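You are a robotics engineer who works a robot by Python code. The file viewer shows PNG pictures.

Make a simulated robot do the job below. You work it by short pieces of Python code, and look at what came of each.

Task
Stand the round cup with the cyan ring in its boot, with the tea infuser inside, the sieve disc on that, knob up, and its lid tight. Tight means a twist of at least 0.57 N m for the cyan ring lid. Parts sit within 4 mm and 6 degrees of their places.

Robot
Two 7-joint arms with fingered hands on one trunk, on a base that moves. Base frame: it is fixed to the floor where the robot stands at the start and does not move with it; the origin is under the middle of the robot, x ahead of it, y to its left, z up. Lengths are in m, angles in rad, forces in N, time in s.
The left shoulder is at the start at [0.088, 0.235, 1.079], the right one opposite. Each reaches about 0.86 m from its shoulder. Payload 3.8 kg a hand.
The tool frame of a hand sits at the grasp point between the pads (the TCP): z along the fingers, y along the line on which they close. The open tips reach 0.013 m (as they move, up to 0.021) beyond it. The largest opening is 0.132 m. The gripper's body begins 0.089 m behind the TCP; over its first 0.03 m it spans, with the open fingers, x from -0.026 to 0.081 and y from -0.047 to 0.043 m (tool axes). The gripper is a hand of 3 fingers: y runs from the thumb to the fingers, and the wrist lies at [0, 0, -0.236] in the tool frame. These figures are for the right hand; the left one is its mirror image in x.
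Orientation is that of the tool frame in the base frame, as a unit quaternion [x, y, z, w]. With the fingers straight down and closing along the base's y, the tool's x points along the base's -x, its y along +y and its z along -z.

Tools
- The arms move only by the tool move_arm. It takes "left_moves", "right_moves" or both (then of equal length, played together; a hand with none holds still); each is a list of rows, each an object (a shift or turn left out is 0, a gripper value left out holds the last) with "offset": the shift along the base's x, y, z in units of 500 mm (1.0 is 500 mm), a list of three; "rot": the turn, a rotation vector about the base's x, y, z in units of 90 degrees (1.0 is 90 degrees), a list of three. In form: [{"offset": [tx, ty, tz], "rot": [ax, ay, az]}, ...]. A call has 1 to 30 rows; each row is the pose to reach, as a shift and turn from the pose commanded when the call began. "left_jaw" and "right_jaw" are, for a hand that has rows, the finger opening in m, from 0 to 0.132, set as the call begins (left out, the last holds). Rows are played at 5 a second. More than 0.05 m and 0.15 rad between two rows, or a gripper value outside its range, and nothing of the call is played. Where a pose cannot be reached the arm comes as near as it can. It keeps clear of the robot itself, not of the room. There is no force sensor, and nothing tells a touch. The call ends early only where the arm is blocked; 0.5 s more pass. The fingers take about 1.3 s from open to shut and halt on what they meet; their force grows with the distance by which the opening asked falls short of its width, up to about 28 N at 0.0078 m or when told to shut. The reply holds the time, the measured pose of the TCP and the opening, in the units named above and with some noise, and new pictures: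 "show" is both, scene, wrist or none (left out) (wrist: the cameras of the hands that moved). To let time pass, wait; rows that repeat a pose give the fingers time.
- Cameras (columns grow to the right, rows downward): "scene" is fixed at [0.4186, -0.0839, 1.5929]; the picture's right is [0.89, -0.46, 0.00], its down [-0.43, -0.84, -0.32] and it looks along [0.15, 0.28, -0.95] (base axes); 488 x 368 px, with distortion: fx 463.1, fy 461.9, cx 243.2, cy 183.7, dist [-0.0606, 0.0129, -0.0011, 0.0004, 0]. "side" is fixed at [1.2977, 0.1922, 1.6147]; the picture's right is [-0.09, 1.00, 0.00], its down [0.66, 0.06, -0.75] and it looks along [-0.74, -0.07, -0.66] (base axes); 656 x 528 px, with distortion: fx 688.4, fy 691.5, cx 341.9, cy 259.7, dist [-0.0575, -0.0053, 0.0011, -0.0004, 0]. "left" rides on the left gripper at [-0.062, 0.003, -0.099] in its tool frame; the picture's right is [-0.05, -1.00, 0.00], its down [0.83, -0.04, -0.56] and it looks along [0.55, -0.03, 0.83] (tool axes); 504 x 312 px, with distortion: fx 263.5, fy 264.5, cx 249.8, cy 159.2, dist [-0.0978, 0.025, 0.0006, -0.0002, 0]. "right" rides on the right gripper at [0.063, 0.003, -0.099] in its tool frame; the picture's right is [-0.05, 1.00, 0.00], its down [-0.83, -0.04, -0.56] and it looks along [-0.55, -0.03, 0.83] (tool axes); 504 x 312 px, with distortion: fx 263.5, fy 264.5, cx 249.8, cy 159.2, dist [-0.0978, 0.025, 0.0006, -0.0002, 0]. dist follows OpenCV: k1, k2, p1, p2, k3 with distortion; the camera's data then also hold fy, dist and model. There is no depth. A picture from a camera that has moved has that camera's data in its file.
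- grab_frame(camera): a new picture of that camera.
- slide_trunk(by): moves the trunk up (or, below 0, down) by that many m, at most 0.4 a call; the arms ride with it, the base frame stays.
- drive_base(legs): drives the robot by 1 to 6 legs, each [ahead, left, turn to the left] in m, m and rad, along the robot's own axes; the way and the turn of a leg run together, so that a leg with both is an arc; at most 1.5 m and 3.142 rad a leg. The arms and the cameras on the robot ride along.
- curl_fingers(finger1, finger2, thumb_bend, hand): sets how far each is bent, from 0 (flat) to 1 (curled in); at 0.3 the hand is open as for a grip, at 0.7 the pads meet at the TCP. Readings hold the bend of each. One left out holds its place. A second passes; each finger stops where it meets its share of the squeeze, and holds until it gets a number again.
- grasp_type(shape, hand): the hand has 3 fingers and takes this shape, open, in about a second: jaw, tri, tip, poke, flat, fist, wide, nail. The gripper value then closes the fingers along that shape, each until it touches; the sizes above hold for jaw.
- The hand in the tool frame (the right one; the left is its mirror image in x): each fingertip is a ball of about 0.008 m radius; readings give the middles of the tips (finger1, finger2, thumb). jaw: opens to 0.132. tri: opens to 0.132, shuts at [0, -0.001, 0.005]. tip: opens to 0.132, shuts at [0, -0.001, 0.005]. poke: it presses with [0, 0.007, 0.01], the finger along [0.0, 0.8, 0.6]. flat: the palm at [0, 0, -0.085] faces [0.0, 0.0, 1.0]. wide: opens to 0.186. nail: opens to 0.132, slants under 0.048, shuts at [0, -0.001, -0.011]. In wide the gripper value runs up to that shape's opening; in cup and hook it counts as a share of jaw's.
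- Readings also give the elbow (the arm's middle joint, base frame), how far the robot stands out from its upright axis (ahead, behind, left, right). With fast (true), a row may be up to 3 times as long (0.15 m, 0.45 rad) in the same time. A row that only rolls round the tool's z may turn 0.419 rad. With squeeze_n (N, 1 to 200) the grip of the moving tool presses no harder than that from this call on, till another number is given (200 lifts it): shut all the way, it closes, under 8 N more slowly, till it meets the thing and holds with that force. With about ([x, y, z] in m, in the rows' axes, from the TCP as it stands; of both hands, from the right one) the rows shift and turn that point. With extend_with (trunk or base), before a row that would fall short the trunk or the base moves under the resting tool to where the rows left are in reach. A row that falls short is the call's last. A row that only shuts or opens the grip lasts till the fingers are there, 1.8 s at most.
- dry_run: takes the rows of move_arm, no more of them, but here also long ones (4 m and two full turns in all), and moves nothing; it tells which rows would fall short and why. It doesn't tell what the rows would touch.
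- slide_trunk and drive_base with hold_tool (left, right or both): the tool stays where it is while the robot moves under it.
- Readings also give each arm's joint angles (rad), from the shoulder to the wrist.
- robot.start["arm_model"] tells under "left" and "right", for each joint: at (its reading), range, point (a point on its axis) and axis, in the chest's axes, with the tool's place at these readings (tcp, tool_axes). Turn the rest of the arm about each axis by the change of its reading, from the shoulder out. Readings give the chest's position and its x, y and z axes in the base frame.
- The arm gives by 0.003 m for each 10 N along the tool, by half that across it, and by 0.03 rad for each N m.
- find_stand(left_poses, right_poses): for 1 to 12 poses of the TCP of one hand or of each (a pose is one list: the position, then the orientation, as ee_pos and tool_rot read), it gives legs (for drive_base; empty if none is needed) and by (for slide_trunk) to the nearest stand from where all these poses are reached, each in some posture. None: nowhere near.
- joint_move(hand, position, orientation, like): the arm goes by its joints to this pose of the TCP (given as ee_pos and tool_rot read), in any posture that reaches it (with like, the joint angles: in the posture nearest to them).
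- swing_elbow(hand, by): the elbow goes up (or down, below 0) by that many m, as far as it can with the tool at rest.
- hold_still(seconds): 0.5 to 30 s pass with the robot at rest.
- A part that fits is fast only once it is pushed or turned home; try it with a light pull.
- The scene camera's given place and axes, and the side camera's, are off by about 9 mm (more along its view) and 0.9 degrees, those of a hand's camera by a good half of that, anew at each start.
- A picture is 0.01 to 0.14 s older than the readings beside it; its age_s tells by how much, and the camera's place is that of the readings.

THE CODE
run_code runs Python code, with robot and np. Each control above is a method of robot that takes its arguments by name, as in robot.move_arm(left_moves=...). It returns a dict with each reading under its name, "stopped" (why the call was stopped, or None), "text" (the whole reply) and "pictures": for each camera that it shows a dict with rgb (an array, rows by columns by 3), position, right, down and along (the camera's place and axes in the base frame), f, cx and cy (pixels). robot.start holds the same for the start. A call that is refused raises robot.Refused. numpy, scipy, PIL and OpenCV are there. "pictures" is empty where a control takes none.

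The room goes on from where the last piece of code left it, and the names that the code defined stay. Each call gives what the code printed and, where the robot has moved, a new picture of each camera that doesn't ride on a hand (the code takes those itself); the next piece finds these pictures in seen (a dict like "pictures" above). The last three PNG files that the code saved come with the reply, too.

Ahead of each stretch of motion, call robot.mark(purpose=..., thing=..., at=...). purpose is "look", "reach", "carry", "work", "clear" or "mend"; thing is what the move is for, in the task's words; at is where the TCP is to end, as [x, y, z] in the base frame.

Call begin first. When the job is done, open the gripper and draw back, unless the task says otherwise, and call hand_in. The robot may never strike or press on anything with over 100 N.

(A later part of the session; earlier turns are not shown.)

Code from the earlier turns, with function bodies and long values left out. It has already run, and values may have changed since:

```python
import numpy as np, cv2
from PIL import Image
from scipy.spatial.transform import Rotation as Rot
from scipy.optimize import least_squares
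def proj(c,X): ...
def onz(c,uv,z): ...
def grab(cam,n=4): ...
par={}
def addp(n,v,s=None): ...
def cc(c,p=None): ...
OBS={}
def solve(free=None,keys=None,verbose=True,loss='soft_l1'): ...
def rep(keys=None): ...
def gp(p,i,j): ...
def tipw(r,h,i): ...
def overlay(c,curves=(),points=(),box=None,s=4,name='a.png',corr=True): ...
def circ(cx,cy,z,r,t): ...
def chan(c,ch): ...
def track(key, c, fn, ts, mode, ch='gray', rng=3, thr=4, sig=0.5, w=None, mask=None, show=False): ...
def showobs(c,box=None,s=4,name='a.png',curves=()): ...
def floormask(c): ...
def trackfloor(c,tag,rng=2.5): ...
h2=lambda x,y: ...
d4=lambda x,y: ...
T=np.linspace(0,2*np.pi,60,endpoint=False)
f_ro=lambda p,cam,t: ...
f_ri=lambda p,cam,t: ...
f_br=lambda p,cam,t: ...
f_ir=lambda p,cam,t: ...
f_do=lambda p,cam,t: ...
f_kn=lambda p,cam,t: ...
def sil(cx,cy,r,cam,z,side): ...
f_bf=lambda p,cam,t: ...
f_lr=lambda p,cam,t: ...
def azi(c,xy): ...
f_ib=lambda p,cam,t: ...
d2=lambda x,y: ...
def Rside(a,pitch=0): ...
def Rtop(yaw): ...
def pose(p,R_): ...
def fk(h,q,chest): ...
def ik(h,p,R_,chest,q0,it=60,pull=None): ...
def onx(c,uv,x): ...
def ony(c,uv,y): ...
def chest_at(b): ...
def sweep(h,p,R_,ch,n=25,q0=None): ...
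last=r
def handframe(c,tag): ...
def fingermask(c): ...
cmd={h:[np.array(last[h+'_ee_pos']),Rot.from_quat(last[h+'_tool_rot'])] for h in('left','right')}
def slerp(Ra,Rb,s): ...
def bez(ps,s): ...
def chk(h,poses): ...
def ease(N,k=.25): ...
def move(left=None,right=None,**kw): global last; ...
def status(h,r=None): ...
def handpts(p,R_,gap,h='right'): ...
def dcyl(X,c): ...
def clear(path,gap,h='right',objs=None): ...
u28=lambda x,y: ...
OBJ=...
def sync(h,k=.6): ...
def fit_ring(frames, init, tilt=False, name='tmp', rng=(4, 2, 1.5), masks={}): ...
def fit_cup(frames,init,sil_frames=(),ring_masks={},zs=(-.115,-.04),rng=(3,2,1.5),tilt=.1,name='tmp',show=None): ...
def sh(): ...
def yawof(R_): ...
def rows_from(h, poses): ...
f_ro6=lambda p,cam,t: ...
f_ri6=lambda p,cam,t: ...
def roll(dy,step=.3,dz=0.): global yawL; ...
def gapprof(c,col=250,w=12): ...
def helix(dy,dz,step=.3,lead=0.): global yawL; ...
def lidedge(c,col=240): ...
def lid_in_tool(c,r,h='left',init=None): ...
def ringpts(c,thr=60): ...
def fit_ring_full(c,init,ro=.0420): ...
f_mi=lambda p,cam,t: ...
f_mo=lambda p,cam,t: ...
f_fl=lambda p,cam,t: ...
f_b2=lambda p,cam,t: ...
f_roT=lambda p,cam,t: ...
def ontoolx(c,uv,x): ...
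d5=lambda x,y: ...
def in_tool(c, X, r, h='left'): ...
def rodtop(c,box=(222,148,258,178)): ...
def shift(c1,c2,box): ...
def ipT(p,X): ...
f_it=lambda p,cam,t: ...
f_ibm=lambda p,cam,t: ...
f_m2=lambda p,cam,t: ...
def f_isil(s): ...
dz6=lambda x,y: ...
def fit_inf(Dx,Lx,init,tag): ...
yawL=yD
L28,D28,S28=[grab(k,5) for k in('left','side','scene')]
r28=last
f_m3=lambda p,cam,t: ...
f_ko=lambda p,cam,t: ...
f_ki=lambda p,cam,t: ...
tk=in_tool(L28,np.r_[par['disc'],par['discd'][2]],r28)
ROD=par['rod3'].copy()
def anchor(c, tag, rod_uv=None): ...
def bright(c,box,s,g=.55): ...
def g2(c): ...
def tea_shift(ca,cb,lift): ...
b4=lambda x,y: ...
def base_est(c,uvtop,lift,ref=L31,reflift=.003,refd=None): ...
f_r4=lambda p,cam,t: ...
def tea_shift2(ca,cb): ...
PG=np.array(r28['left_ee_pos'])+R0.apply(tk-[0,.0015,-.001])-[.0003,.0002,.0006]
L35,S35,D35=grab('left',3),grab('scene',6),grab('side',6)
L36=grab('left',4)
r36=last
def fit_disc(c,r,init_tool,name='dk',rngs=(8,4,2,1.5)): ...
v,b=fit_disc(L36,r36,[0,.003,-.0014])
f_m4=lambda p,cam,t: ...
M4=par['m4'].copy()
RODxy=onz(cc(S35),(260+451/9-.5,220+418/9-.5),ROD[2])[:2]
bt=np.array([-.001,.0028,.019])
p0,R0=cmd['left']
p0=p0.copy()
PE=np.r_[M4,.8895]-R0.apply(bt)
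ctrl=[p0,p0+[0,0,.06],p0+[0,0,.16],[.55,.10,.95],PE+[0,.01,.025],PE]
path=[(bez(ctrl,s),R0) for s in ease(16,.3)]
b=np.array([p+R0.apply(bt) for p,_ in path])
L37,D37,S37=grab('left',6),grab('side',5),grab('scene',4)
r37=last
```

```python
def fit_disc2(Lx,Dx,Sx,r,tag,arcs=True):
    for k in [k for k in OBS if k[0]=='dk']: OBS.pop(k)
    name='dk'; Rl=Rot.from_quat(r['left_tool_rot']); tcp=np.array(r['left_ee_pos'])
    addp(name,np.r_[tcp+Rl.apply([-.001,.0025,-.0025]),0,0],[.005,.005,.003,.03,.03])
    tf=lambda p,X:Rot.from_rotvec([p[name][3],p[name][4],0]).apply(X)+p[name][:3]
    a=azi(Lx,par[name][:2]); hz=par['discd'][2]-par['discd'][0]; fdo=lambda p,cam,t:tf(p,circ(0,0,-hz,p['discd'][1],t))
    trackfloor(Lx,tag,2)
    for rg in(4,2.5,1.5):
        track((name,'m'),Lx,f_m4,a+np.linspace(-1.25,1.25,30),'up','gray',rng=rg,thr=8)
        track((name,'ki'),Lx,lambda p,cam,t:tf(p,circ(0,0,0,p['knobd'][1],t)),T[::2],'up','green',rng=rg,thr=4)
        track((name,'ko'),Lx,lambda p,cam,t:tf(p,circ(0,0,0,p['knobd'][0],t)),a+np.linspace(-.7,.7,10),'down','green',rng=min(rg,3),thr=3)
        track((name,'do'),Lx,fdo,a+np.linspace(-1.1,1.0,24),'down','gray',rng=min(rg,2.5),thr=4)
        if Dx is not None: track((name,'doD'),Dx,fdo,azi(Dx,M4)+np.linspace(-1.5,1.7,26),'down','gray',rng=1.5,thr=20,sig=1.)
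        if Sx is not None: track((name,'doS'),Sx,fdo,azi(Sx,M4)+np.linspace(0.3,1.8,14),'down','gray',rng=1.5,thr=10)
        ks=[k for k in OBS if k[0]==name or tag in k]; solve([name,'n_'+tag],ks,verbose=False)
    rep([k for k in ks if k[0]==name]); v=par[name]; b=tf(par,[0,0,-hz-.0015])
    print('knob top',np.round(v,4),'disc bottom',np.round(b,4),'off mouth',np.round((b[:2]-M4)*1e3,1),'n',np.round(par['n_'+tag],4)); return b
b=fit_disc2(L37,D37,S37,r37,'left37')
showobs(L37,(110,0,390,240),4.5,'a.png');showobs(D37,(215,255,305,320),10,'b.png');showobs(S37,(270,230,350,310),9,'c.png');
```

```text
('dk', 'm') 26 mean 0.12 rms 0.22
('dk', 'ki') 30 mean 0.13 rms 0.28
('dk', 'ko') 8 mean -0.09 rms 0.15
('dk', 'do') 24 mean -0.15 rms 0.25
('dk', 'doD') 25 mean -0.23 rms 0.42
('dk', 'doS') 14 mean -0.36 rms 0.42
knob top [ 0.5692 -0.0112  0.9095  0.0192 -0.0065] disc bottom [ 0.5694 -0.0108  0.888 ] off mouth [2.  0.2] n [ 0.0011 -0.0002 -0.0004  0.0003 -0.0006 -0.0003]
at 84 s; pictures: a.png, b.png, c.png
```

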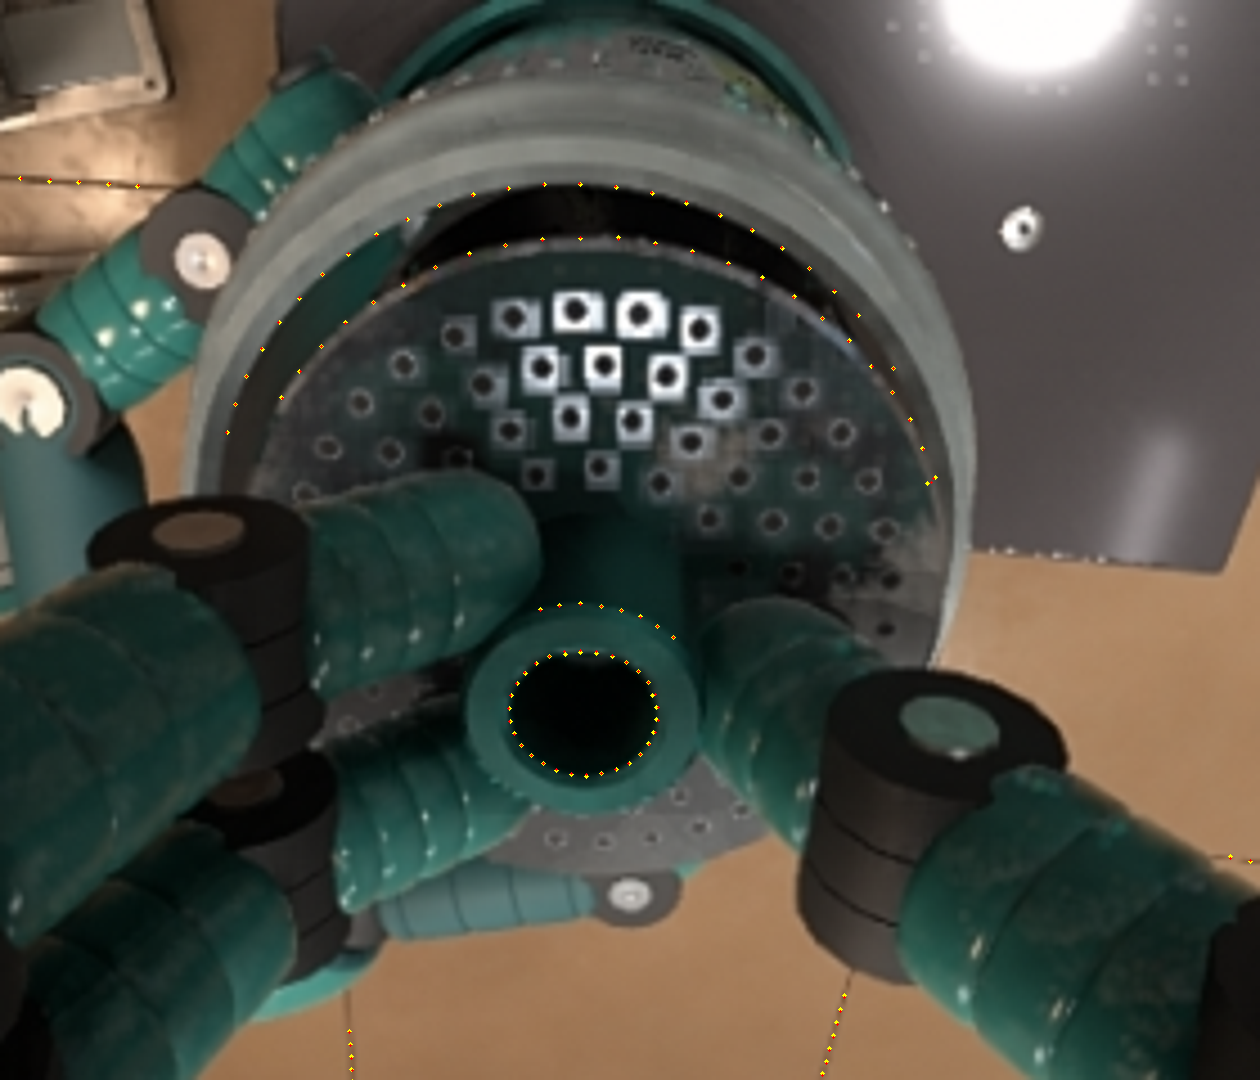

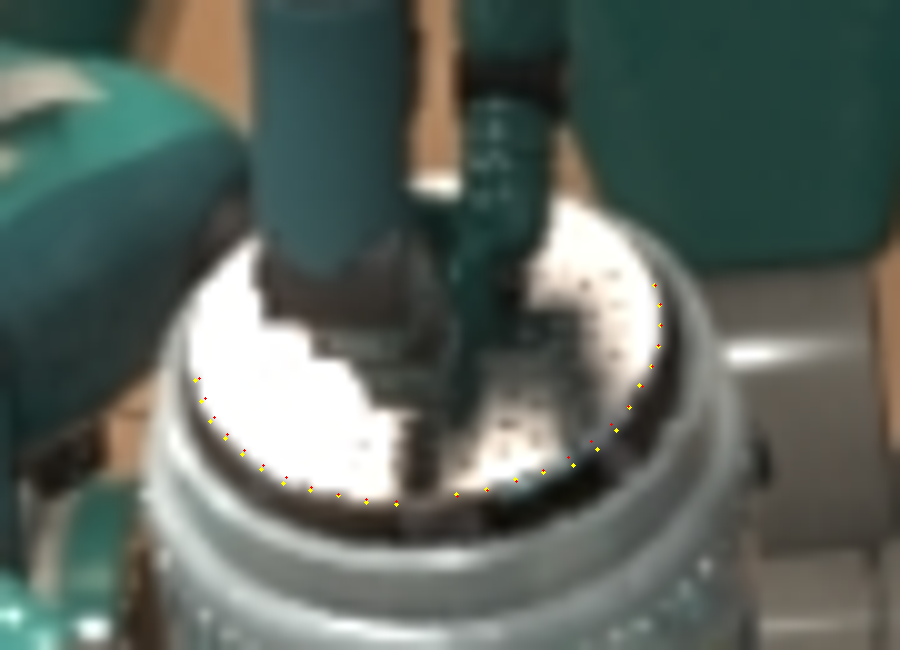

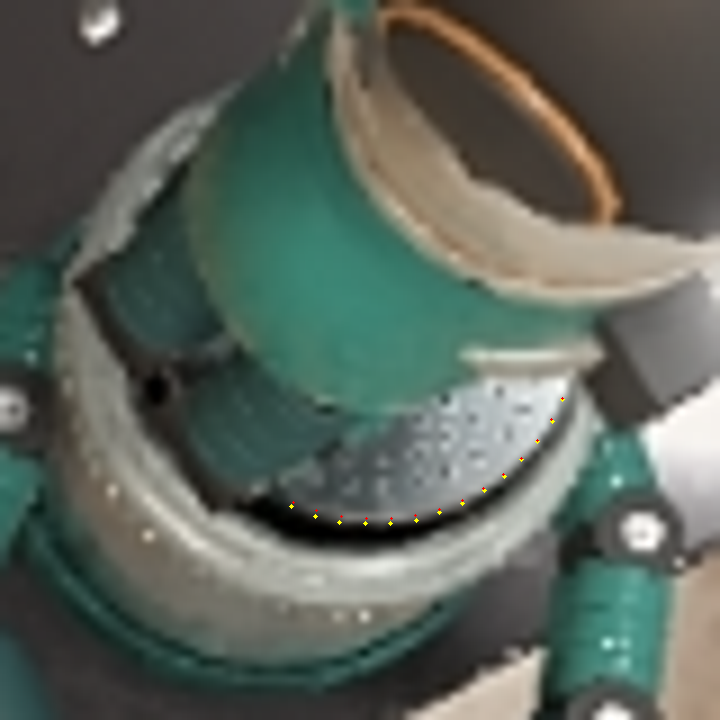

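```python
p0,R0=cmd['left']; p0=p0.copy()
P1=p0+[-.0007,-.0008,-.0103]
robot.mark(purpose='carry',thing='sieve disc',at=[float(v) for v in P1-[0,0,.017]])
r=move(left=[(p0+[-.0007,-.0008,-.003],R0),(p0+[-.0007,-.0008,-.007],R0),(P1,R0)])
L38,D38,S38=grab('left',6),grab('side',4),grab('scene',4); r38=last; handframe(L38,'left38')
print('knob',shift(L37,L38,(212,130,268,184)),'holes',shift(L37,L38,(205,60,290,100)))
b=fit_disc2(L38,None,None,r38,'left38')
showobs(L38,(110,0,390,240),4.5,'a.png');overlay(D38,(),(),(215,255,305,320),10,'b.png');
```

```text
stopped: None t 84.6
left pos [ 0.5697 -0.0132  0.8991] err mm [ 0.2 -0.5  0.9] rot err [ 0.     -0.0028  0.0047] gap 0.0132 q [2.122, 0.948, -1.391, 1.899, -1.374, 1.504, 1.293] elbow [0.4501, 0.2612, 1.1483]
right pos [ 0.5657 -0.0149  0.8253] err mm [-0.4  0.3  2.2] rot err [0.0056 0.0055 0.0008] gap 0.0792 q [0.51, 0.394, -0.721, 2.149, -0.408, -0.429, 2.238] elbow [0.2866, -0.4607, 0.7522]
knob (np.float64(0.09), np.float64(-0.56), 0.97) holes (np.float64(-0.2), np.float64(0.27), 0.83)
('dk', 'm') 30 mean -0.04 rms 0.15
('dk', 'ki') 30 mean 0.14 rms 0.26
('dk', 'ko') 9 mean -0.10 rms 0.13
('dk', 'do') 21 mean 0.09 rms 0.49
knob top [ 0.5681 -0.0117  0.9011 -0.0256 -0.0122] disc bottom [ 0.5684 -0.0122  0.8796] off mouth [ 1.1 -1.2] n [ 0.0005 -0.0009 -0.0002 -0.0002 -0.0002  0.    ]
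at 85 s; pictures: scene, side, a.png, b.png
```

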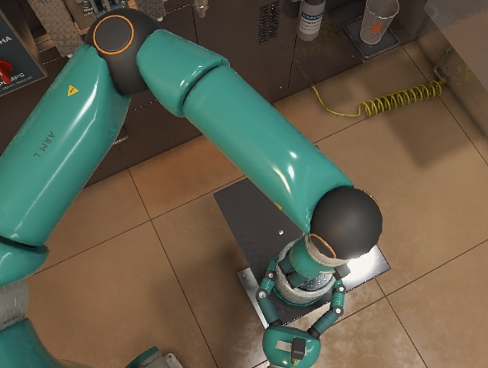

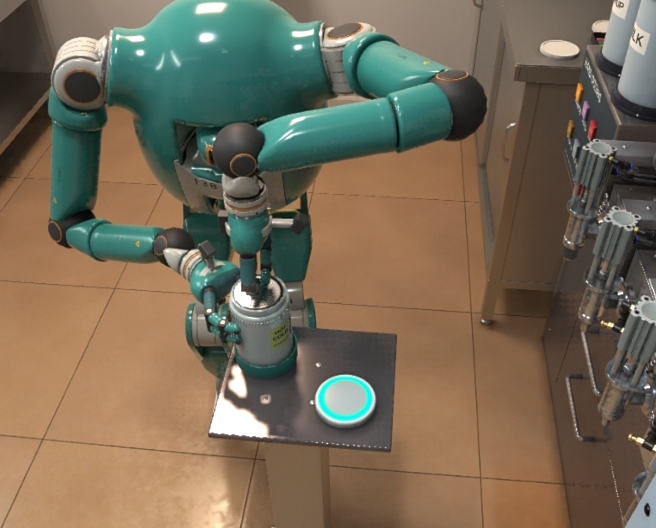

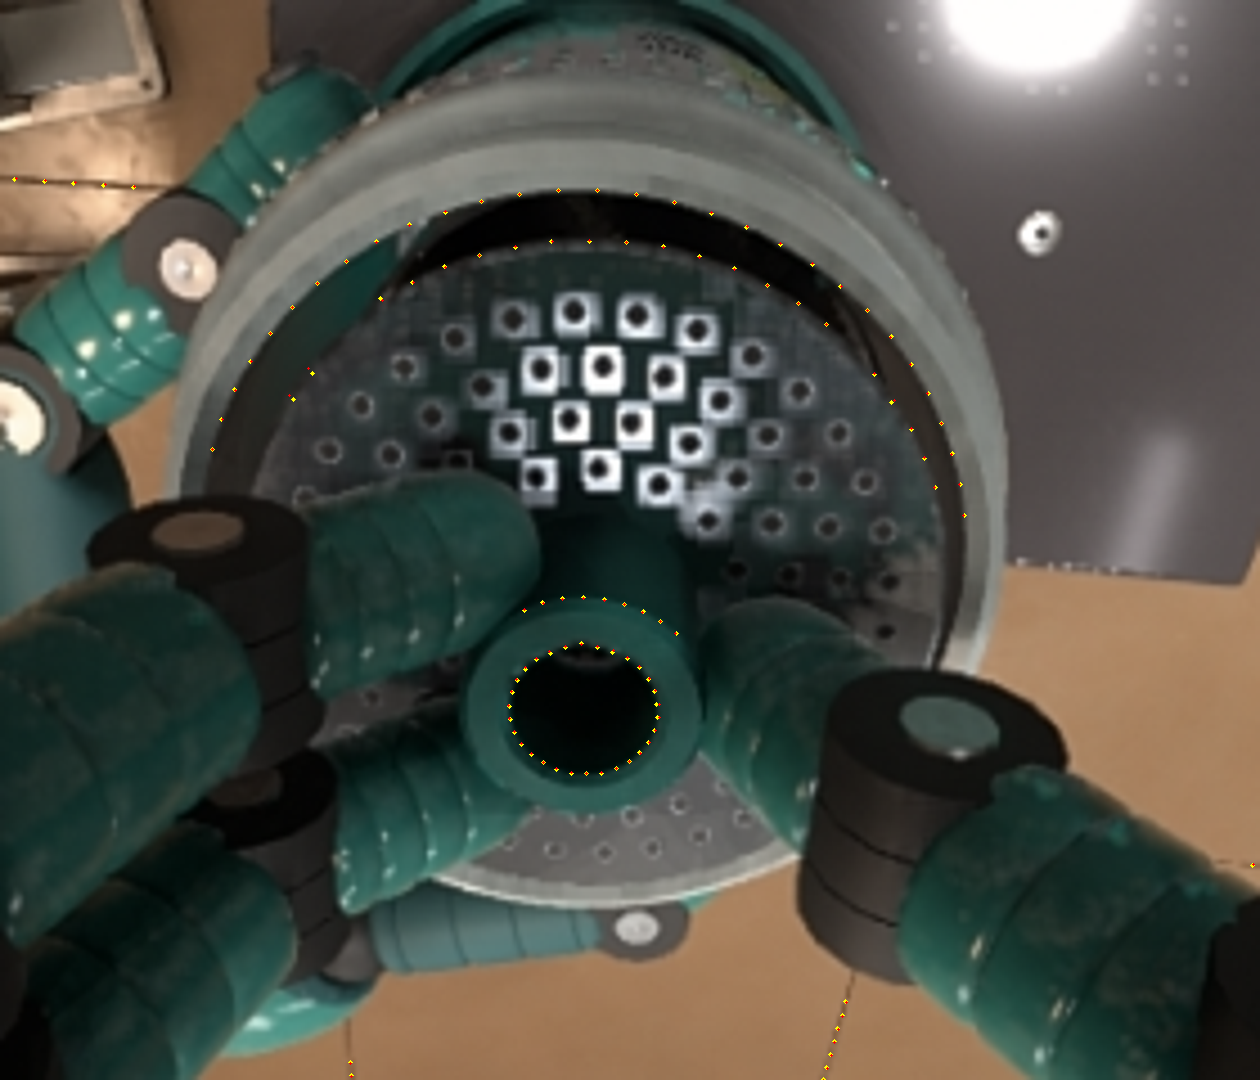

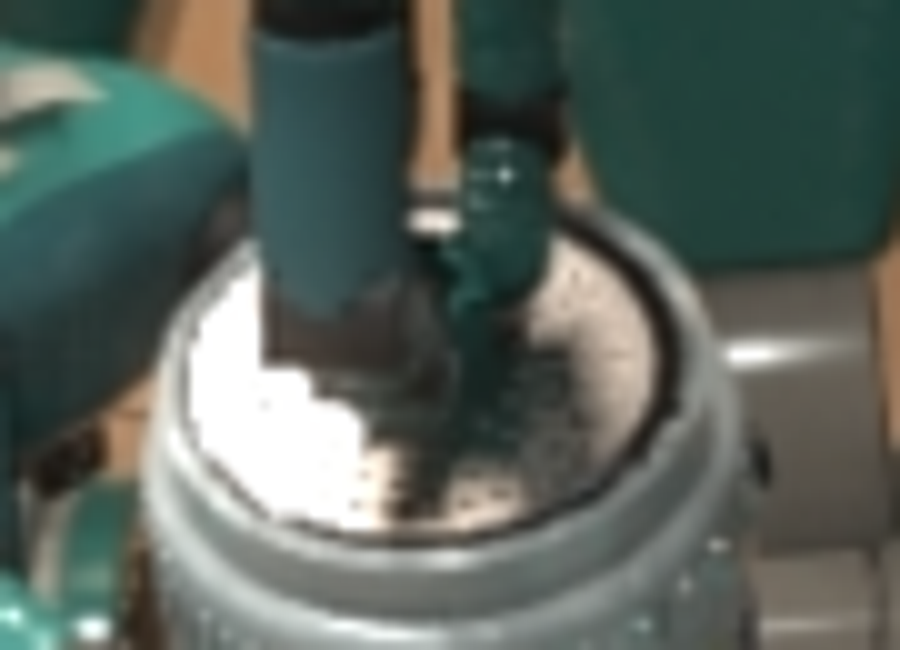

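```python
p0,R0=cmd['left']; p0=p0.copy()
r=move(left=[(p0+[-.0003,.0016,0],R0),(p0+[-.0003,.0016,-.002],R0)])
L39,D39=grab('left',6),grab('side',4); r39=last; handframe(L39,'left39')
print('knob',shift(L38,L39,(212,130,268,184)),'holes',shift(L38,L39,(205,60,290,100)))
b=fit_disc2(L39,None,None,r39,'left39')
showobs(L39,(110,0,390,240),4.5,'a.png');overlay(D39,(),(),(215,255,305,320),10,'b.png');
```

```text
stopped: None t 85.5
left pos [ 0.5701 -0.0106  0.8966] err mm [0.9 0.5 0.4] rot err [ 0.     -0.0028  0.0047] gap 0.0132 q [2.117, 0.953, -1.393, 1.906, -1.379, 1.501, 1.293] elbow [0.4497, 0.2636, 1.1469]
right pos [ 0.5657 -0.0149  0.8252] err mm [-0.4  0.3  2.1] rot err [ 0.0056  0.0055 -0.0018] gap 0.0792 q [0.51, 0.394, -0.721, 2.149, -0.408, -0.429, 2.238] elbow [0.2866, -0.4607, 0.7522]
knob (np.float64(-0.0), np.float64(0.41), 0.97) holes (np.float64(-0.01), np.float64(-0.26), 0.9)
('dk', 'm') 30 mean -0.05 rms 0.13
('dk', 'ki') 30 mean 0.12 rms 0.22
('dk', 'ko') 9 mean -0.10 rms 0.14
('dk', 'do') 17 mean 0.02 rms 0.22
knob top [ 0.5676 -0.0109  0.8975 -0.0234 -0.0065] disc bottom [ 0.5677 -0.0114  0.8761] off mouth [ 0.4 -0.4] n [ 0.0004  0.0007 -0.0006  0.0003  0.0004  0.0003]
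at 85 s; pictures: scene, side, a.png, b.png
```

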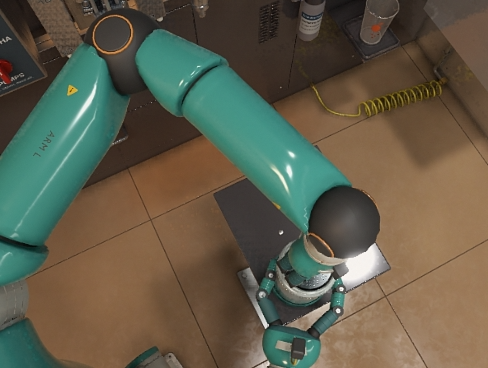

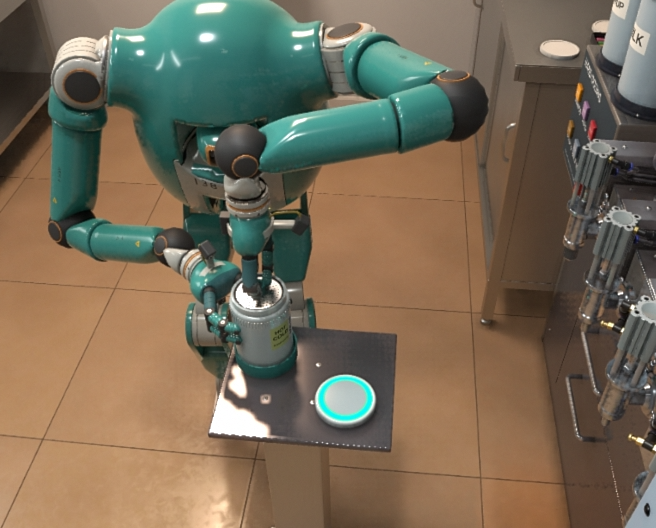

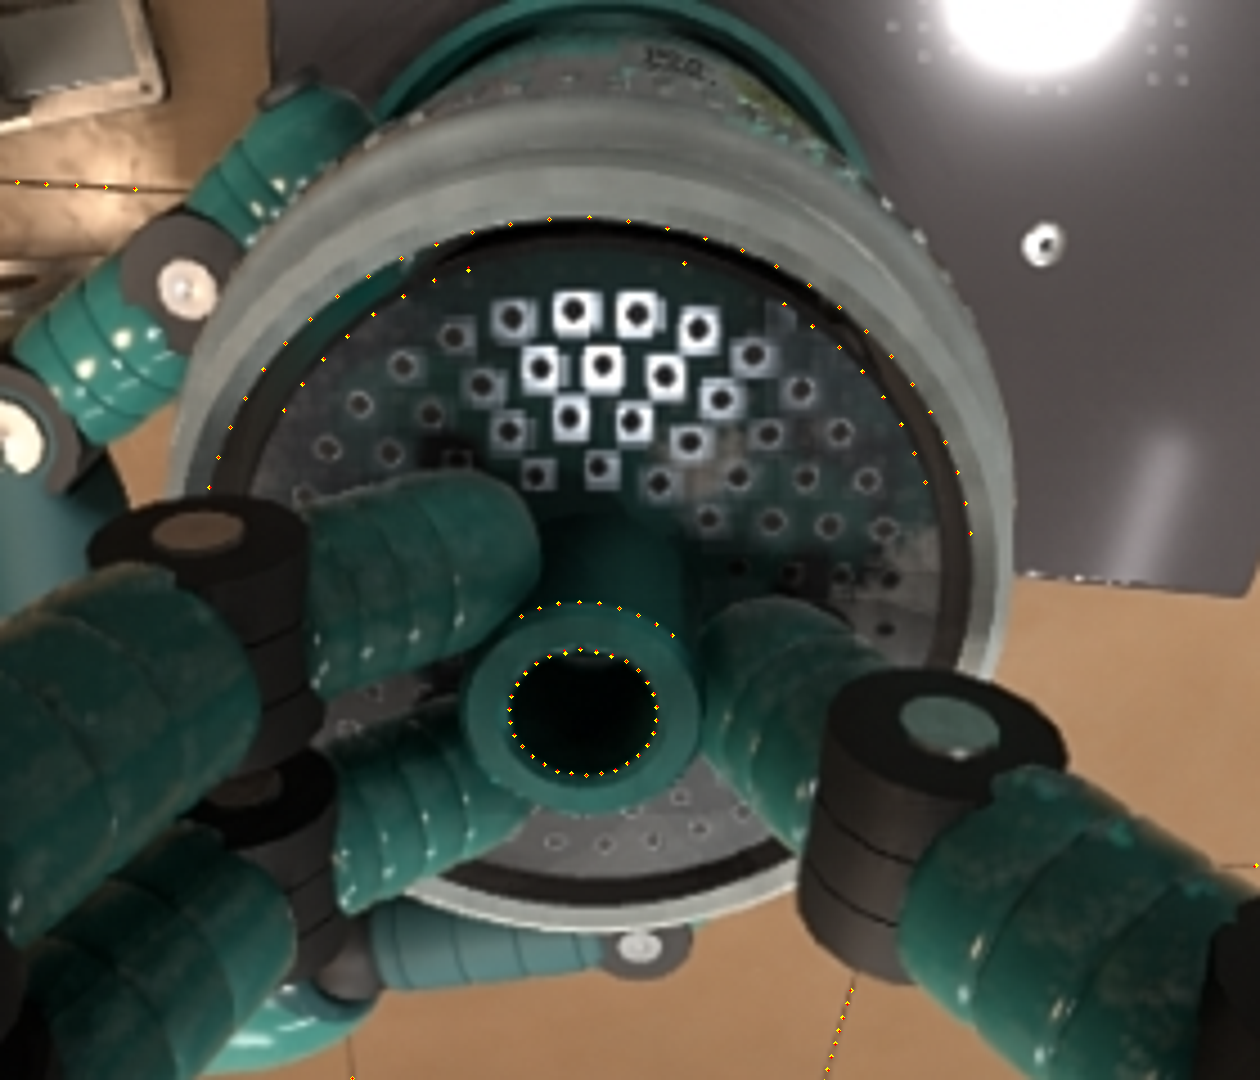

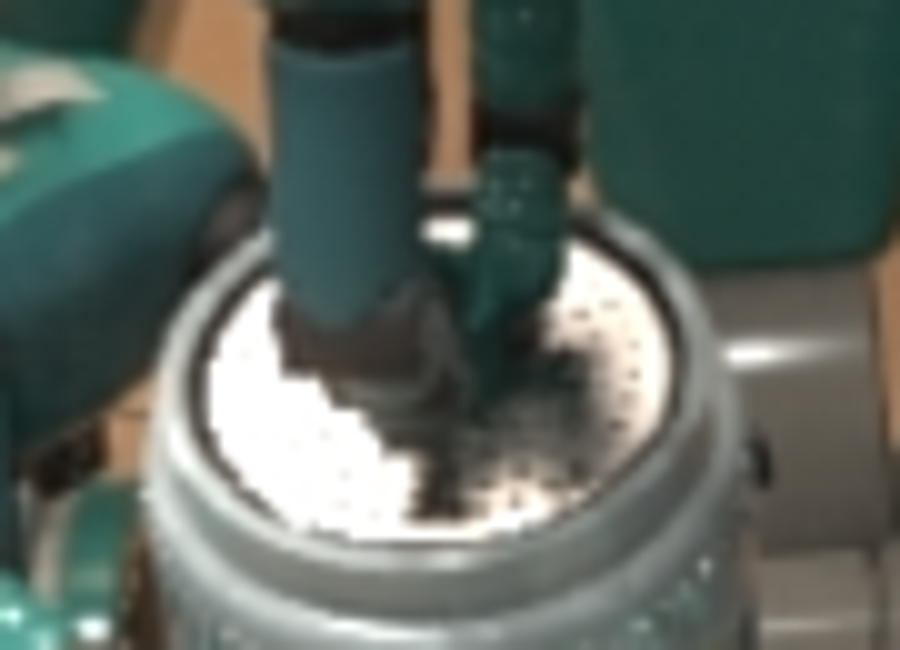

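```python
p0,R0=cmd['left']; p0=p0.copy()
r=move(left=[(p0+[.0012,-.0013,-.0005],R0),(p0+[.0012,-.0013,-.002],R0),(p0+[.0012,-.0013,-.0045],R0),(p0+[.0012,-.0013,-.007],R0)])
L40,D40=grab('left',6),grab('side',4); r40=last; handframe(L40,'left40')
print('knob',shift(L39,L40,(212,130,268,184)),'holes',shift(L39,L40,(205,60,290,100)))
b=fit_disc2(L40,None,None,r40,'left40')
Image.fromarray(bright(L40,(110,0,390,240),4.5,.7)).save('a.png');overlay(D40,(),(),(215,255,305,320),10,'b.png');
```

```text
stopped: None t 86.5
left pos [ 0.5702 -0.013   0.8893] err mm [-0.2 -0.6  0.1] rot err [ 0.     -0.0028  0.0047] gap 0.0132 q [2.105, 0.944, -1.4, 1.901, -1.393, 1.492, 1.293] elbow [0.4538, 0.2639, 1.1426]
right pos [ 0.5657 -0.0148  0.8252] err mm [-0.4  0.4  2.1] rot err [ 0.0056  0.0055 -0.0018] gap 0.0792 q [0.51, 0.394, -0.721, 2.149, -0.408, -0.429, 2.238] elbow [0.2866, -0.4607, 0.7522]
knob (np.float64(-0.32), np.float64(-0.06), 0.98) holes (np.float64(-0.05), np.float64(0.08), 0.98)
('dk', 'm') 30 mean -0.02 rms 0.11
('dk', 'ki') 27 mean 0.01 rms 0.74
('dk', 'ko') 9 mean -0.05 rms 0.15
('dk', 'do') 16 mean -0.01 rms 0.63
knob top [ 0.5686 -0.011   0.8919 -0.0061  0.0367] disc bottom [ 0.5678 -0.0111  0.8705] off mouth [ 0.5 -0.1] n [ 0.0007  0.001  -0.0001  0.0002 -0.0001 -0.0001]
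at 87 s; pictures: scene, side, a.png, b.png
```

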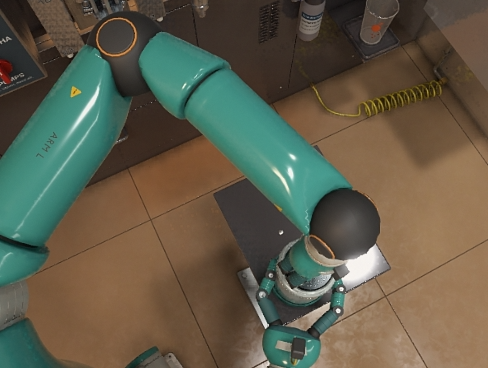

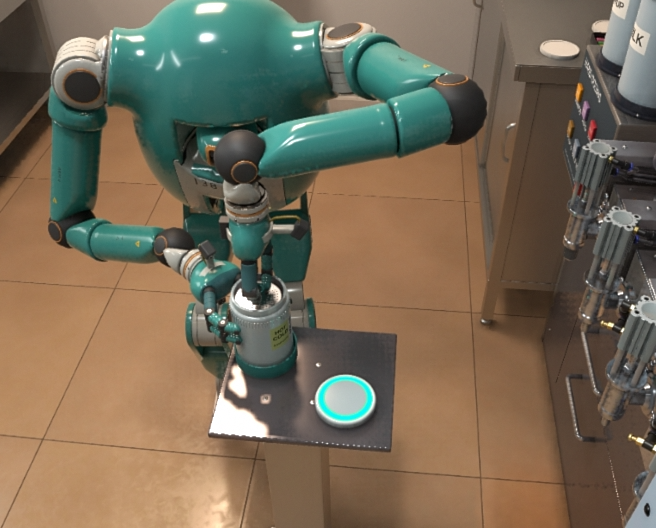

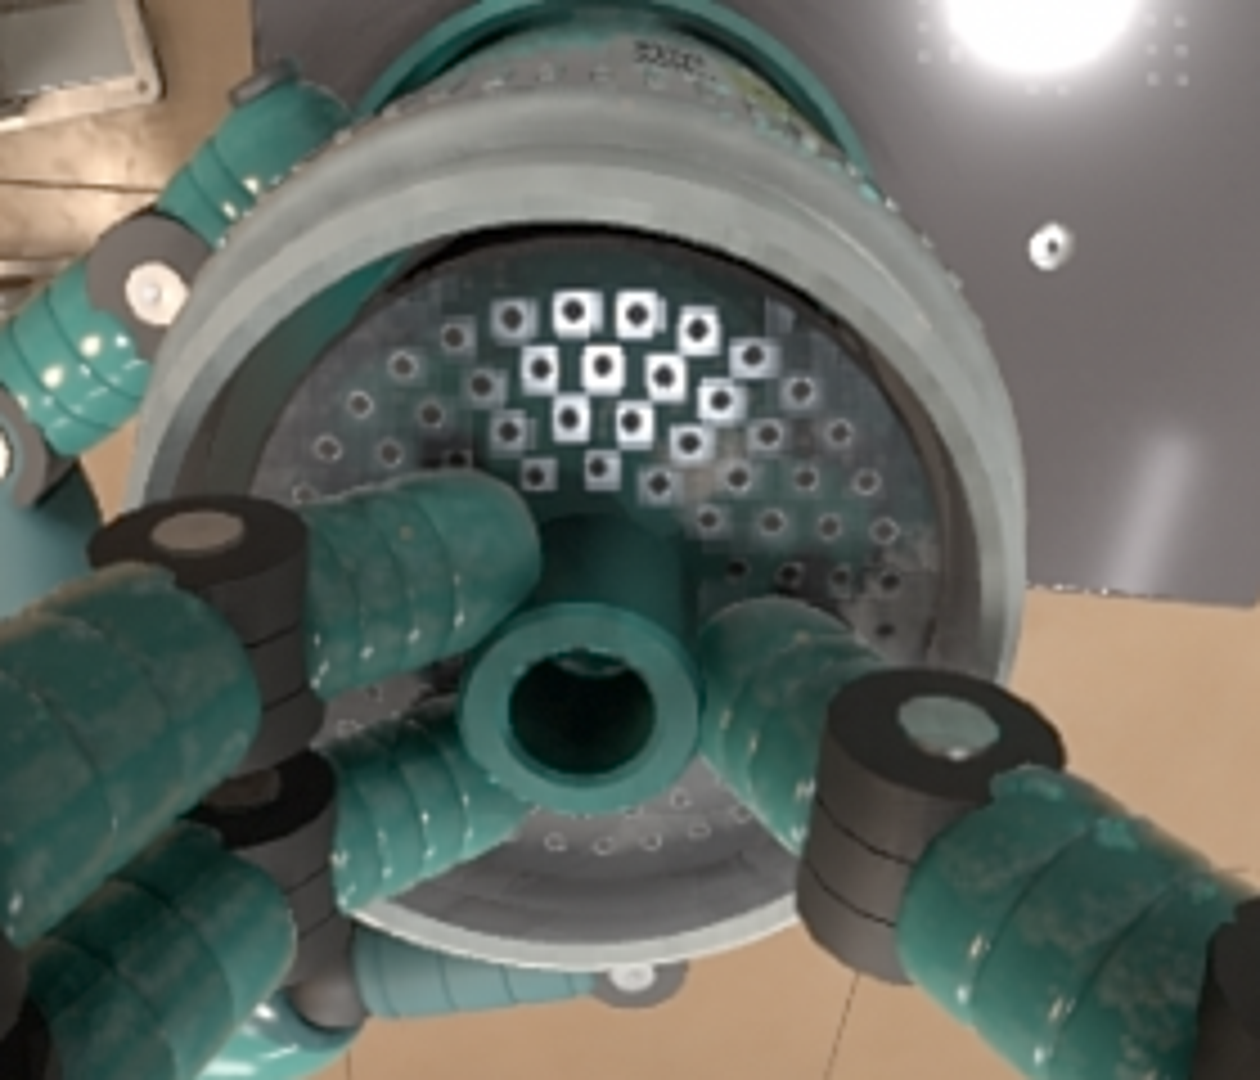

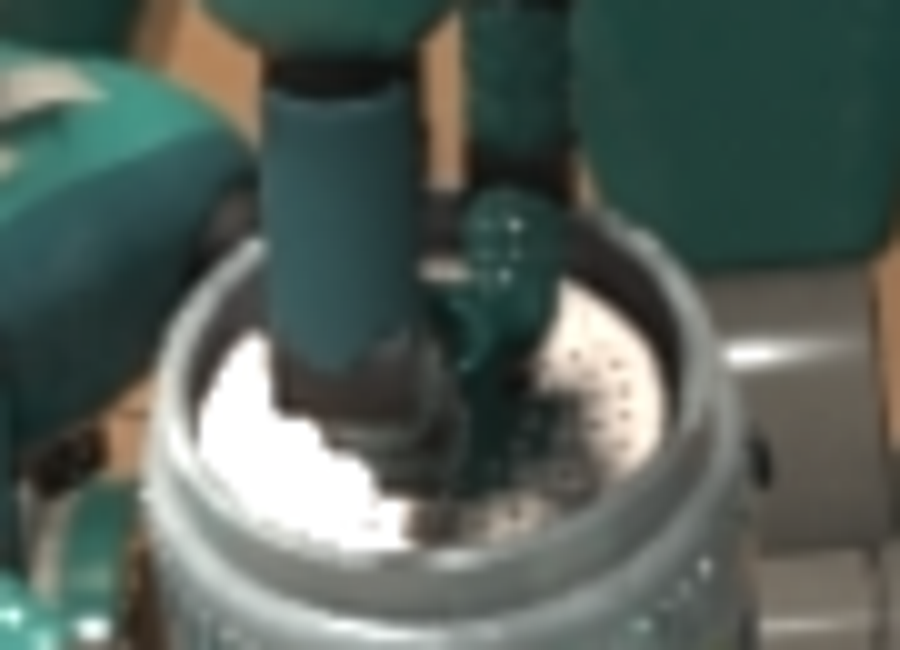

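```python
p0,R0=cmd['left']; p0=p0.copy()
r=move(left=[(p0+[0,0,dz],R0) for dz in(-.003,-.008,-.0125)])
L41=grab('left',3); print('knob',shift(L40,L41,(212,130,268,184)))
p0=cmd['left'][0].copy(); PU=p0+[0,0,.04]
robot.mark(purpose='clear',thing='sieve disc',at=[float(v) for v in PU])
r=move(left=[(p0,R0),(p0,R0),(p0+[0,0,.004],R0),(p0+[0,0,.02],R0),(PU,R0)],left_jaw=.023)
L42,D42=grab('left',6),grab('side',4); r42=last; handframe(L42,'left42')
Image.fromarray(np.hstack([bright(L41,(130,10,370,240),3.2,.7),bright(L42,(130,10,370,240),3.2,.7)])).save('a.png');overlay(D42,(),(),(215,255,305,320),10,'b.png');
```

```text
stopped: None t 87.4
left pos [ 0.5706 -0.0121  0.8769] err mm [0.2 0.3 0.2] rot err [ 0.     -0.0028  0.0047] gap 0.0132 q [2.087, 0.939, -1.408, 1.908, -1.415, 1.475, 1.3] elbow [0.4539, 0.2605, 1.1363]
right pos [ 0.5657 -0.0149  0.8252] err mm [-0.4  0.3  2.1] rot err [ 0.0056  0.0055 -0.0018] gap 0.0792 q [0.51, 0.394, -0.721, 2.149, -0.408, -0.429, 2.238] elbow [0.2866, -0.4607, 0.7522]
knob (np.float64(-0.01), np.float64(0.41), 0.78)
stopped: None t 89.5
left pos [ 0.571  -0.0129  0.9181] err mm [ 0.6 -0.5  1.4] rot err [ 0.     -0.0028  0.0047] gap 0.0221 q [2.143, 0.955, -1.361, 1.885, -1.344, 1.541, 1.283] elbow [0.4466, 0.2607, 1.1544]
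right pos [ 0.5658 -0.0148  0.8252] err mm [-0.3  0.4  2.1] rot err [ 0.003   0.0043 -0.0018] gap 0.0792 q [0.51, 0.394, -0.721, 2.149, -0.408, -0.429, 2.238] elbow [0.2866, -0.4607, 0.7522]
at 90 s; pictures: scene, side, a.png, b.png
```

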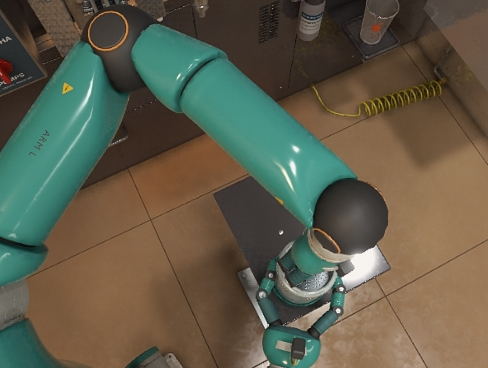

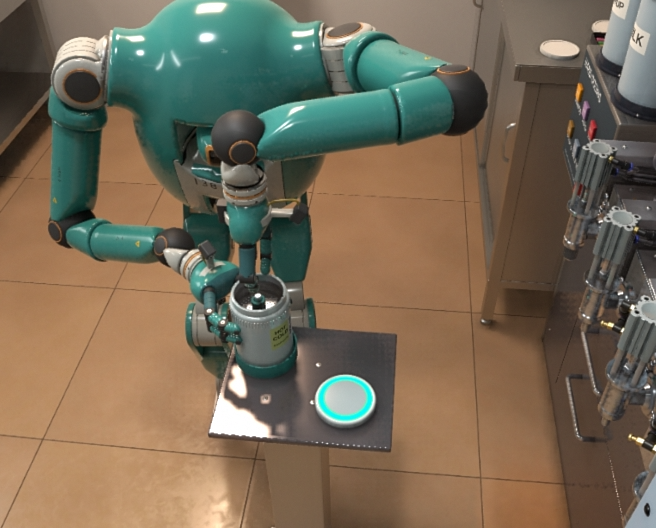

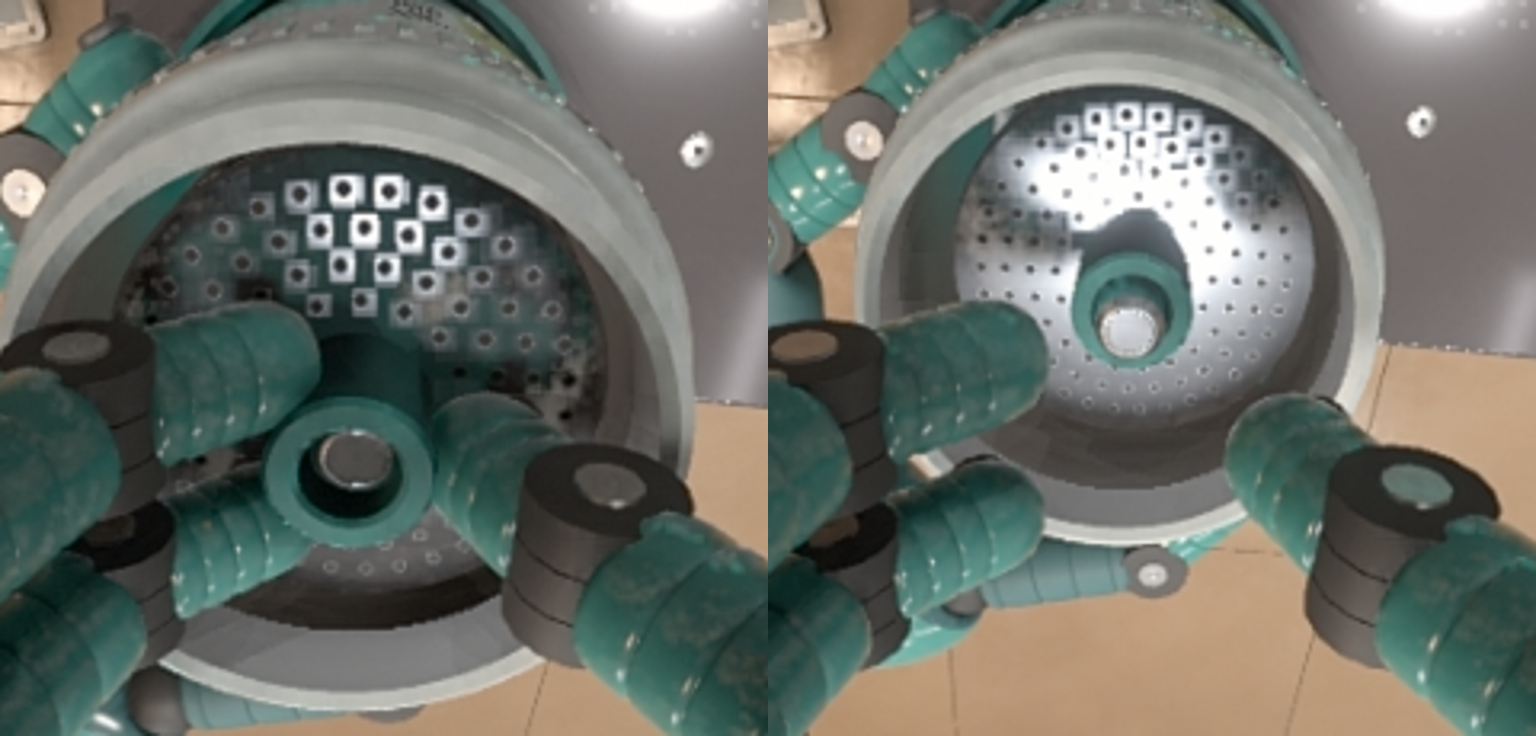

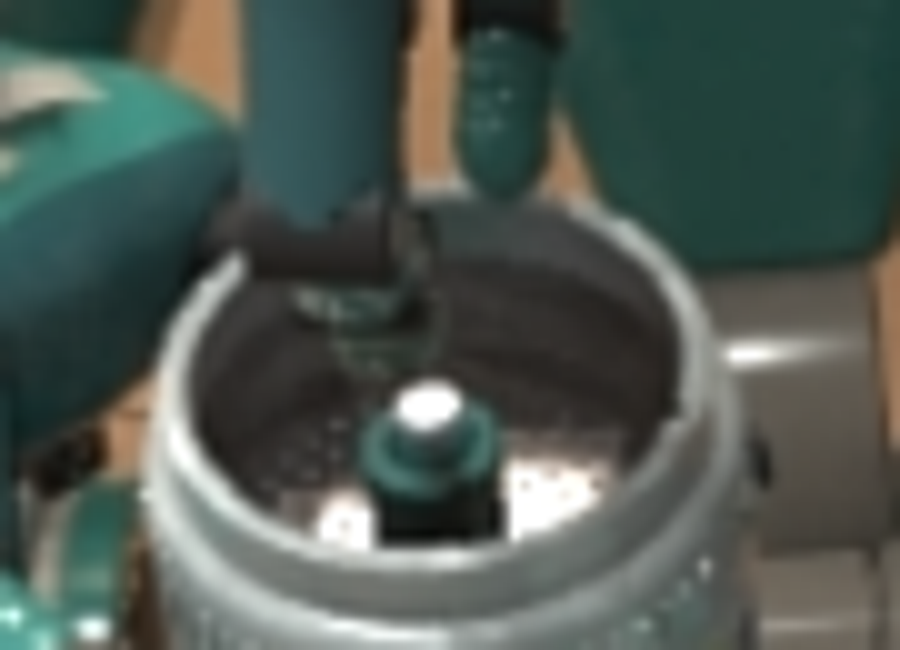

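```python
def check_inside(Lx,Dx,Sx,tag):
    for k in [k for k in OBS if k[0]=='dk']: OBS.pop(k)
    name='dk'; addp(name,[M4[0]+.002,M4[1]-.0015,.8655,0,0],[.005,.005,.005,.05,.05])
    tf=lambda p,X:Rot.from_rotvec([p[name][3],p[name][4],0]).apply(X)+p[name][:3]
    hz=par['discd'][2]-par['discd'][0]; fdo=lambda p,cam,t:tf(p,circ(0,0,-hz,p['discd'][1],t)); fko=lambda p,cam,t:tf(p,circ(0,0,0,p['knobd'][0],t))
    a=azi(Lx,M4); trackfloor(Lx,tag,2)
    for rg in(4,2.5,1.5):
        track((name,'m'),Lx,f_m4,a+np.r_[np.linspace(-1.7,1.5,30),np.linspace(2.7,3.6,8)],'up','gray',rng=rg,thr=8)
        track((name,'ko'),Lx,fko,T[::2],'up','red',rng=min(rg,3),thr=8,mask=lambda u:True)
        track((name,'do'),Lx,fdo,a+np.r_[np.linspace(-2.6,-.9,14),np.linspace(.9,1.7,8),np.linspace(2.7,3.6,8)],'down','gray',rng=min(rg,3),thr=6)
        if Sx is not None: track((name,'koS'),Sx,fko,T[::3],'up','red',rng=1.5,thr=8)
        track((name,'koD'),Dx,fko,azi(Dx,M4)+np.linspace(-1.3,1.3,10),'down','green',rng=1.5,thr=4,sig=1.)
        ks=[k for k in OBS if k[0]==name or tag in k]; solve([name,'n_'+tag],ks,verbose=False)
    rep([k for k in ks if k[0]==name]); v=par[name]; b=tf(par,[0,0,-hz-.0015])
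    print('knob top',np.round(v,4),'disc bottom',np.round(b,4),'off mouth',np.round((b[:2]-M4)*1e3,1))
check_inside(L42,D42,None,'left42')
t=onz(cc(L42),(130+(1129-768)/3.2-.5,10+331/3.2-.5),ROD[2]); print('rod off',(t[:2]-M4)*1e3)
showobs(L42,(150,20,340,190),6,'a.png');
```

```text
('dk', 'm') 36 mean -0.06 rms 0.13
('dk', 'ko') 20 mean -0.17 rms 0.41
('dk', 'do') 22 mean 0.31 rms 0.80
('dk', 'koD') 10 mean 0.51 rms 0.80
knob top [ 0.5696 -0.0138  0.8649  0.1199 -0.0111] disc bottom [ 0.5698 -0.0112  0.8436] off mouth [ 2.5 -0.2]
rod off [ 1.90074202 -1.53427008]
at 90 s; pictures: a.png
```

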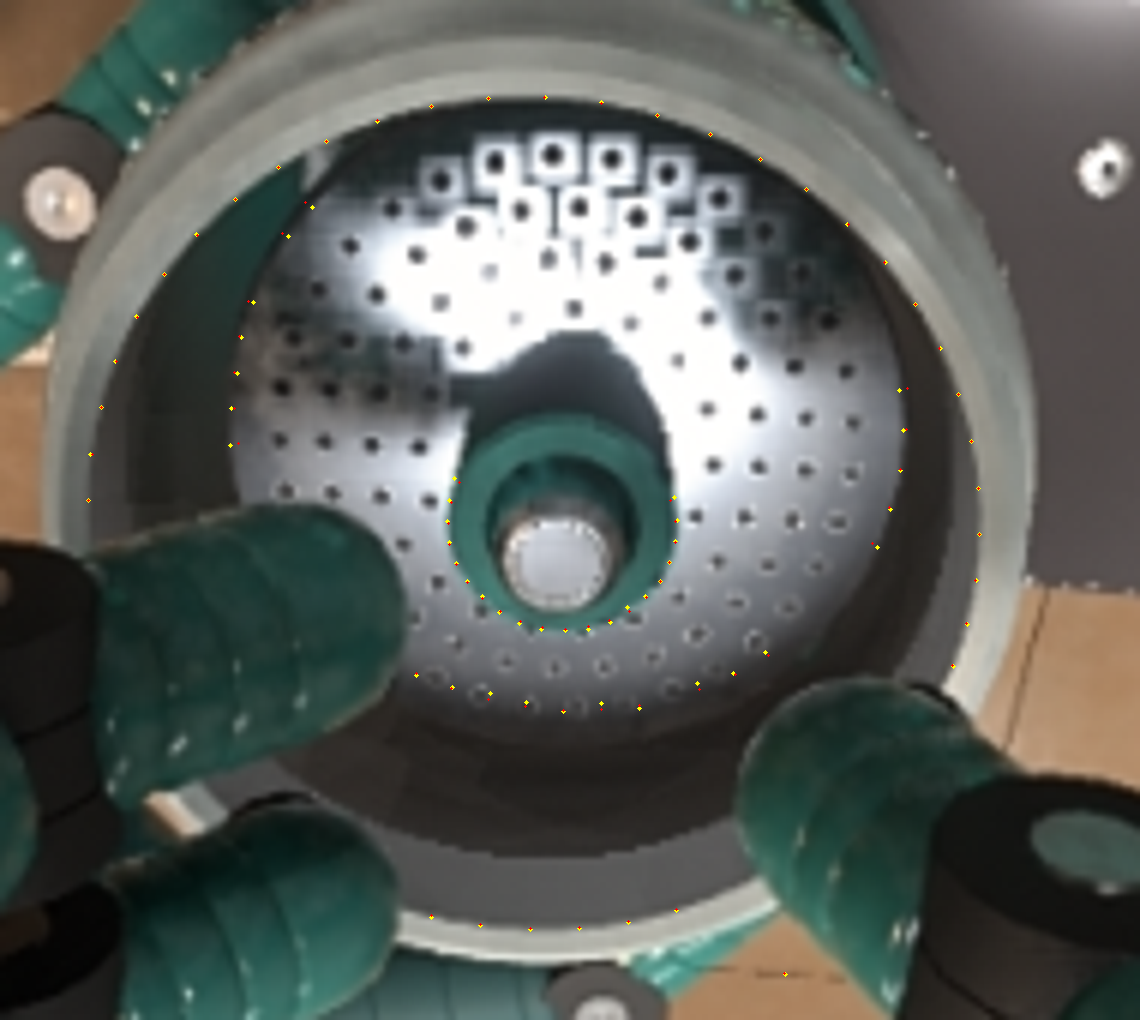

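```python
def blobs(c,box,sg):
    g=c['img'].mean(2).astype(np.float32); d=cv2.GaussianBlur(g,(0,0),sg*2)-cv2.GaussianBlur(g,(0,0),sg)
    mx=(d==cv2.dilate(d,np.ones((5,5))))&(d>7); out=[]
    for y,x in zip(*np.nonzero(mx)):
        if box[0]<x<box[2] and box[1]<y<box[3]:
            H_=d[y-1:y+2,x-1:x+2]; dxx=H_[1,0]-2*H_[1,1]+H_[1,2]; dyy=H_[0,1]-2*H_[1,1]+H_[2,1]
            if .4<dxx/dyy<2.5: out.append([x+.5*(H_[1,0]-H_[1,2])/dxx,y+.5*(H_[0,1]-H_[2,1])/dyy])
    return np.array(out)
b28=blobs(L28,(180,40,310,165),.9); Mdl=np.array([onz(cc(L28),u,par['discd'][0]) for u in b28])-np.r_[par['disc'],par['discd'][0]]
rr=np.hypot(*Mdl[:,:2].T); Mdl=Mdl[(rr>.014)&(rr<.032)]; print(len(Mdl))
b42=blobs(L42,(185,35,305,145),.8); cam=cc(L42)
best=None
for yaw0 in np.arange(-.12,.121,.02):
    x=np.array([M4[0]+.002,M4[1]-.0015,.845,0,0,yaw0])
    P_=lambda x:proj(cam,Rot.from_rotvec(x[3:]).apply(Mdl)+x[:3])
    for thr in(3,2,1.2):
        dd=np.linalg.norm(P_(x)[:,None]-b42[None],axis=2); j=dd.argmin(1); ok=dd.min(1)<thr
        if ok.sum()<10: break
        x=least_squares(lambda x:(P_(x)[ok]-b42[j[ok]]).ravel(),x,x_scale=.01,loss='soft_l1',f_scale=.3).x
    dd=np.linalg.norm(P_(x)[:,None]-b42[None],axis=2).min(1); sc_=(dd<.5).sum()
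    if best is None or sc_>best[0]: best=(sc_,x,np.median(dd))
print(best[0],np.round(best[1],4),best[2],'off',np.round((best[1][:2]-M4)*1e3,1),'expected top face z',ROD[2]-.0307+.0015)
```

```text
101
68 [ 0.5695 -0.0123  0.8469  0.0008 -0.0025  0.0118] 0.24118634340134198 off [ 2.1 -1.3] expected top face z 0.845080914509564
at 90 s; pictures: none, as the robot has not moved
```

```python
OBJ.pop('disc',None); OBJ['cup']=[*M4,.048,.881]
sync('left',.3)
p0,R0=cmd['left']; p0=p0.copy(); yL=3.68
PA=np.r_[par['lidT'][:2],.772]
path=[(bez([p0,p0+[.02,.04,.01],[.66,.14,.93],PA+[0,0,.06],PA],s),Rtop(yawL+(yL-yawL)*s)) for s in ease(17,.15)]
print(chk('left',path),clear(path,.114,'left'),clear(path[3:],.114,'left'))
ch=(np.array(last['chest position']),last['chest axes'])
q=np.array(last['left_joint angles'])
for p,R_ in path: q,e,m,el=ik('left',p,R_,ch,q,12)
print(np.round(q,2),el)
print(robot.dry_run(left_moves=rows_from('left',path+[(PA-[0,0,.025],Rtop(yL))]))['text'])
```

```text
(17, np.float64(0.018895467129260306), 0.13360201511335038) {'cup': np.float64(0.0065), 'boot': np.float64(0.0677), 'lid': np.float64(0.0139), 'rthumb': np.float64(0.0624)} {'cup': np.float64(0.0065), 'boot': np.float64(0.0677), 'lid': np.float64(0.0139), 'rthumb': np.float64(0.0624)}
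[ 1.92  1.06 -1.59  1.56 -1.48  1.26  2.87] [0.42873263 0.30591749 1.09649664]
every row is in reach
left fingertips at the last pose, as now bent (base frame): [[0.654, 0.109, 0.741], [0.675, 0.12, 0.742], [0.644, 0.149, 0.743]]
at 90 s; pictures: scene, side
```

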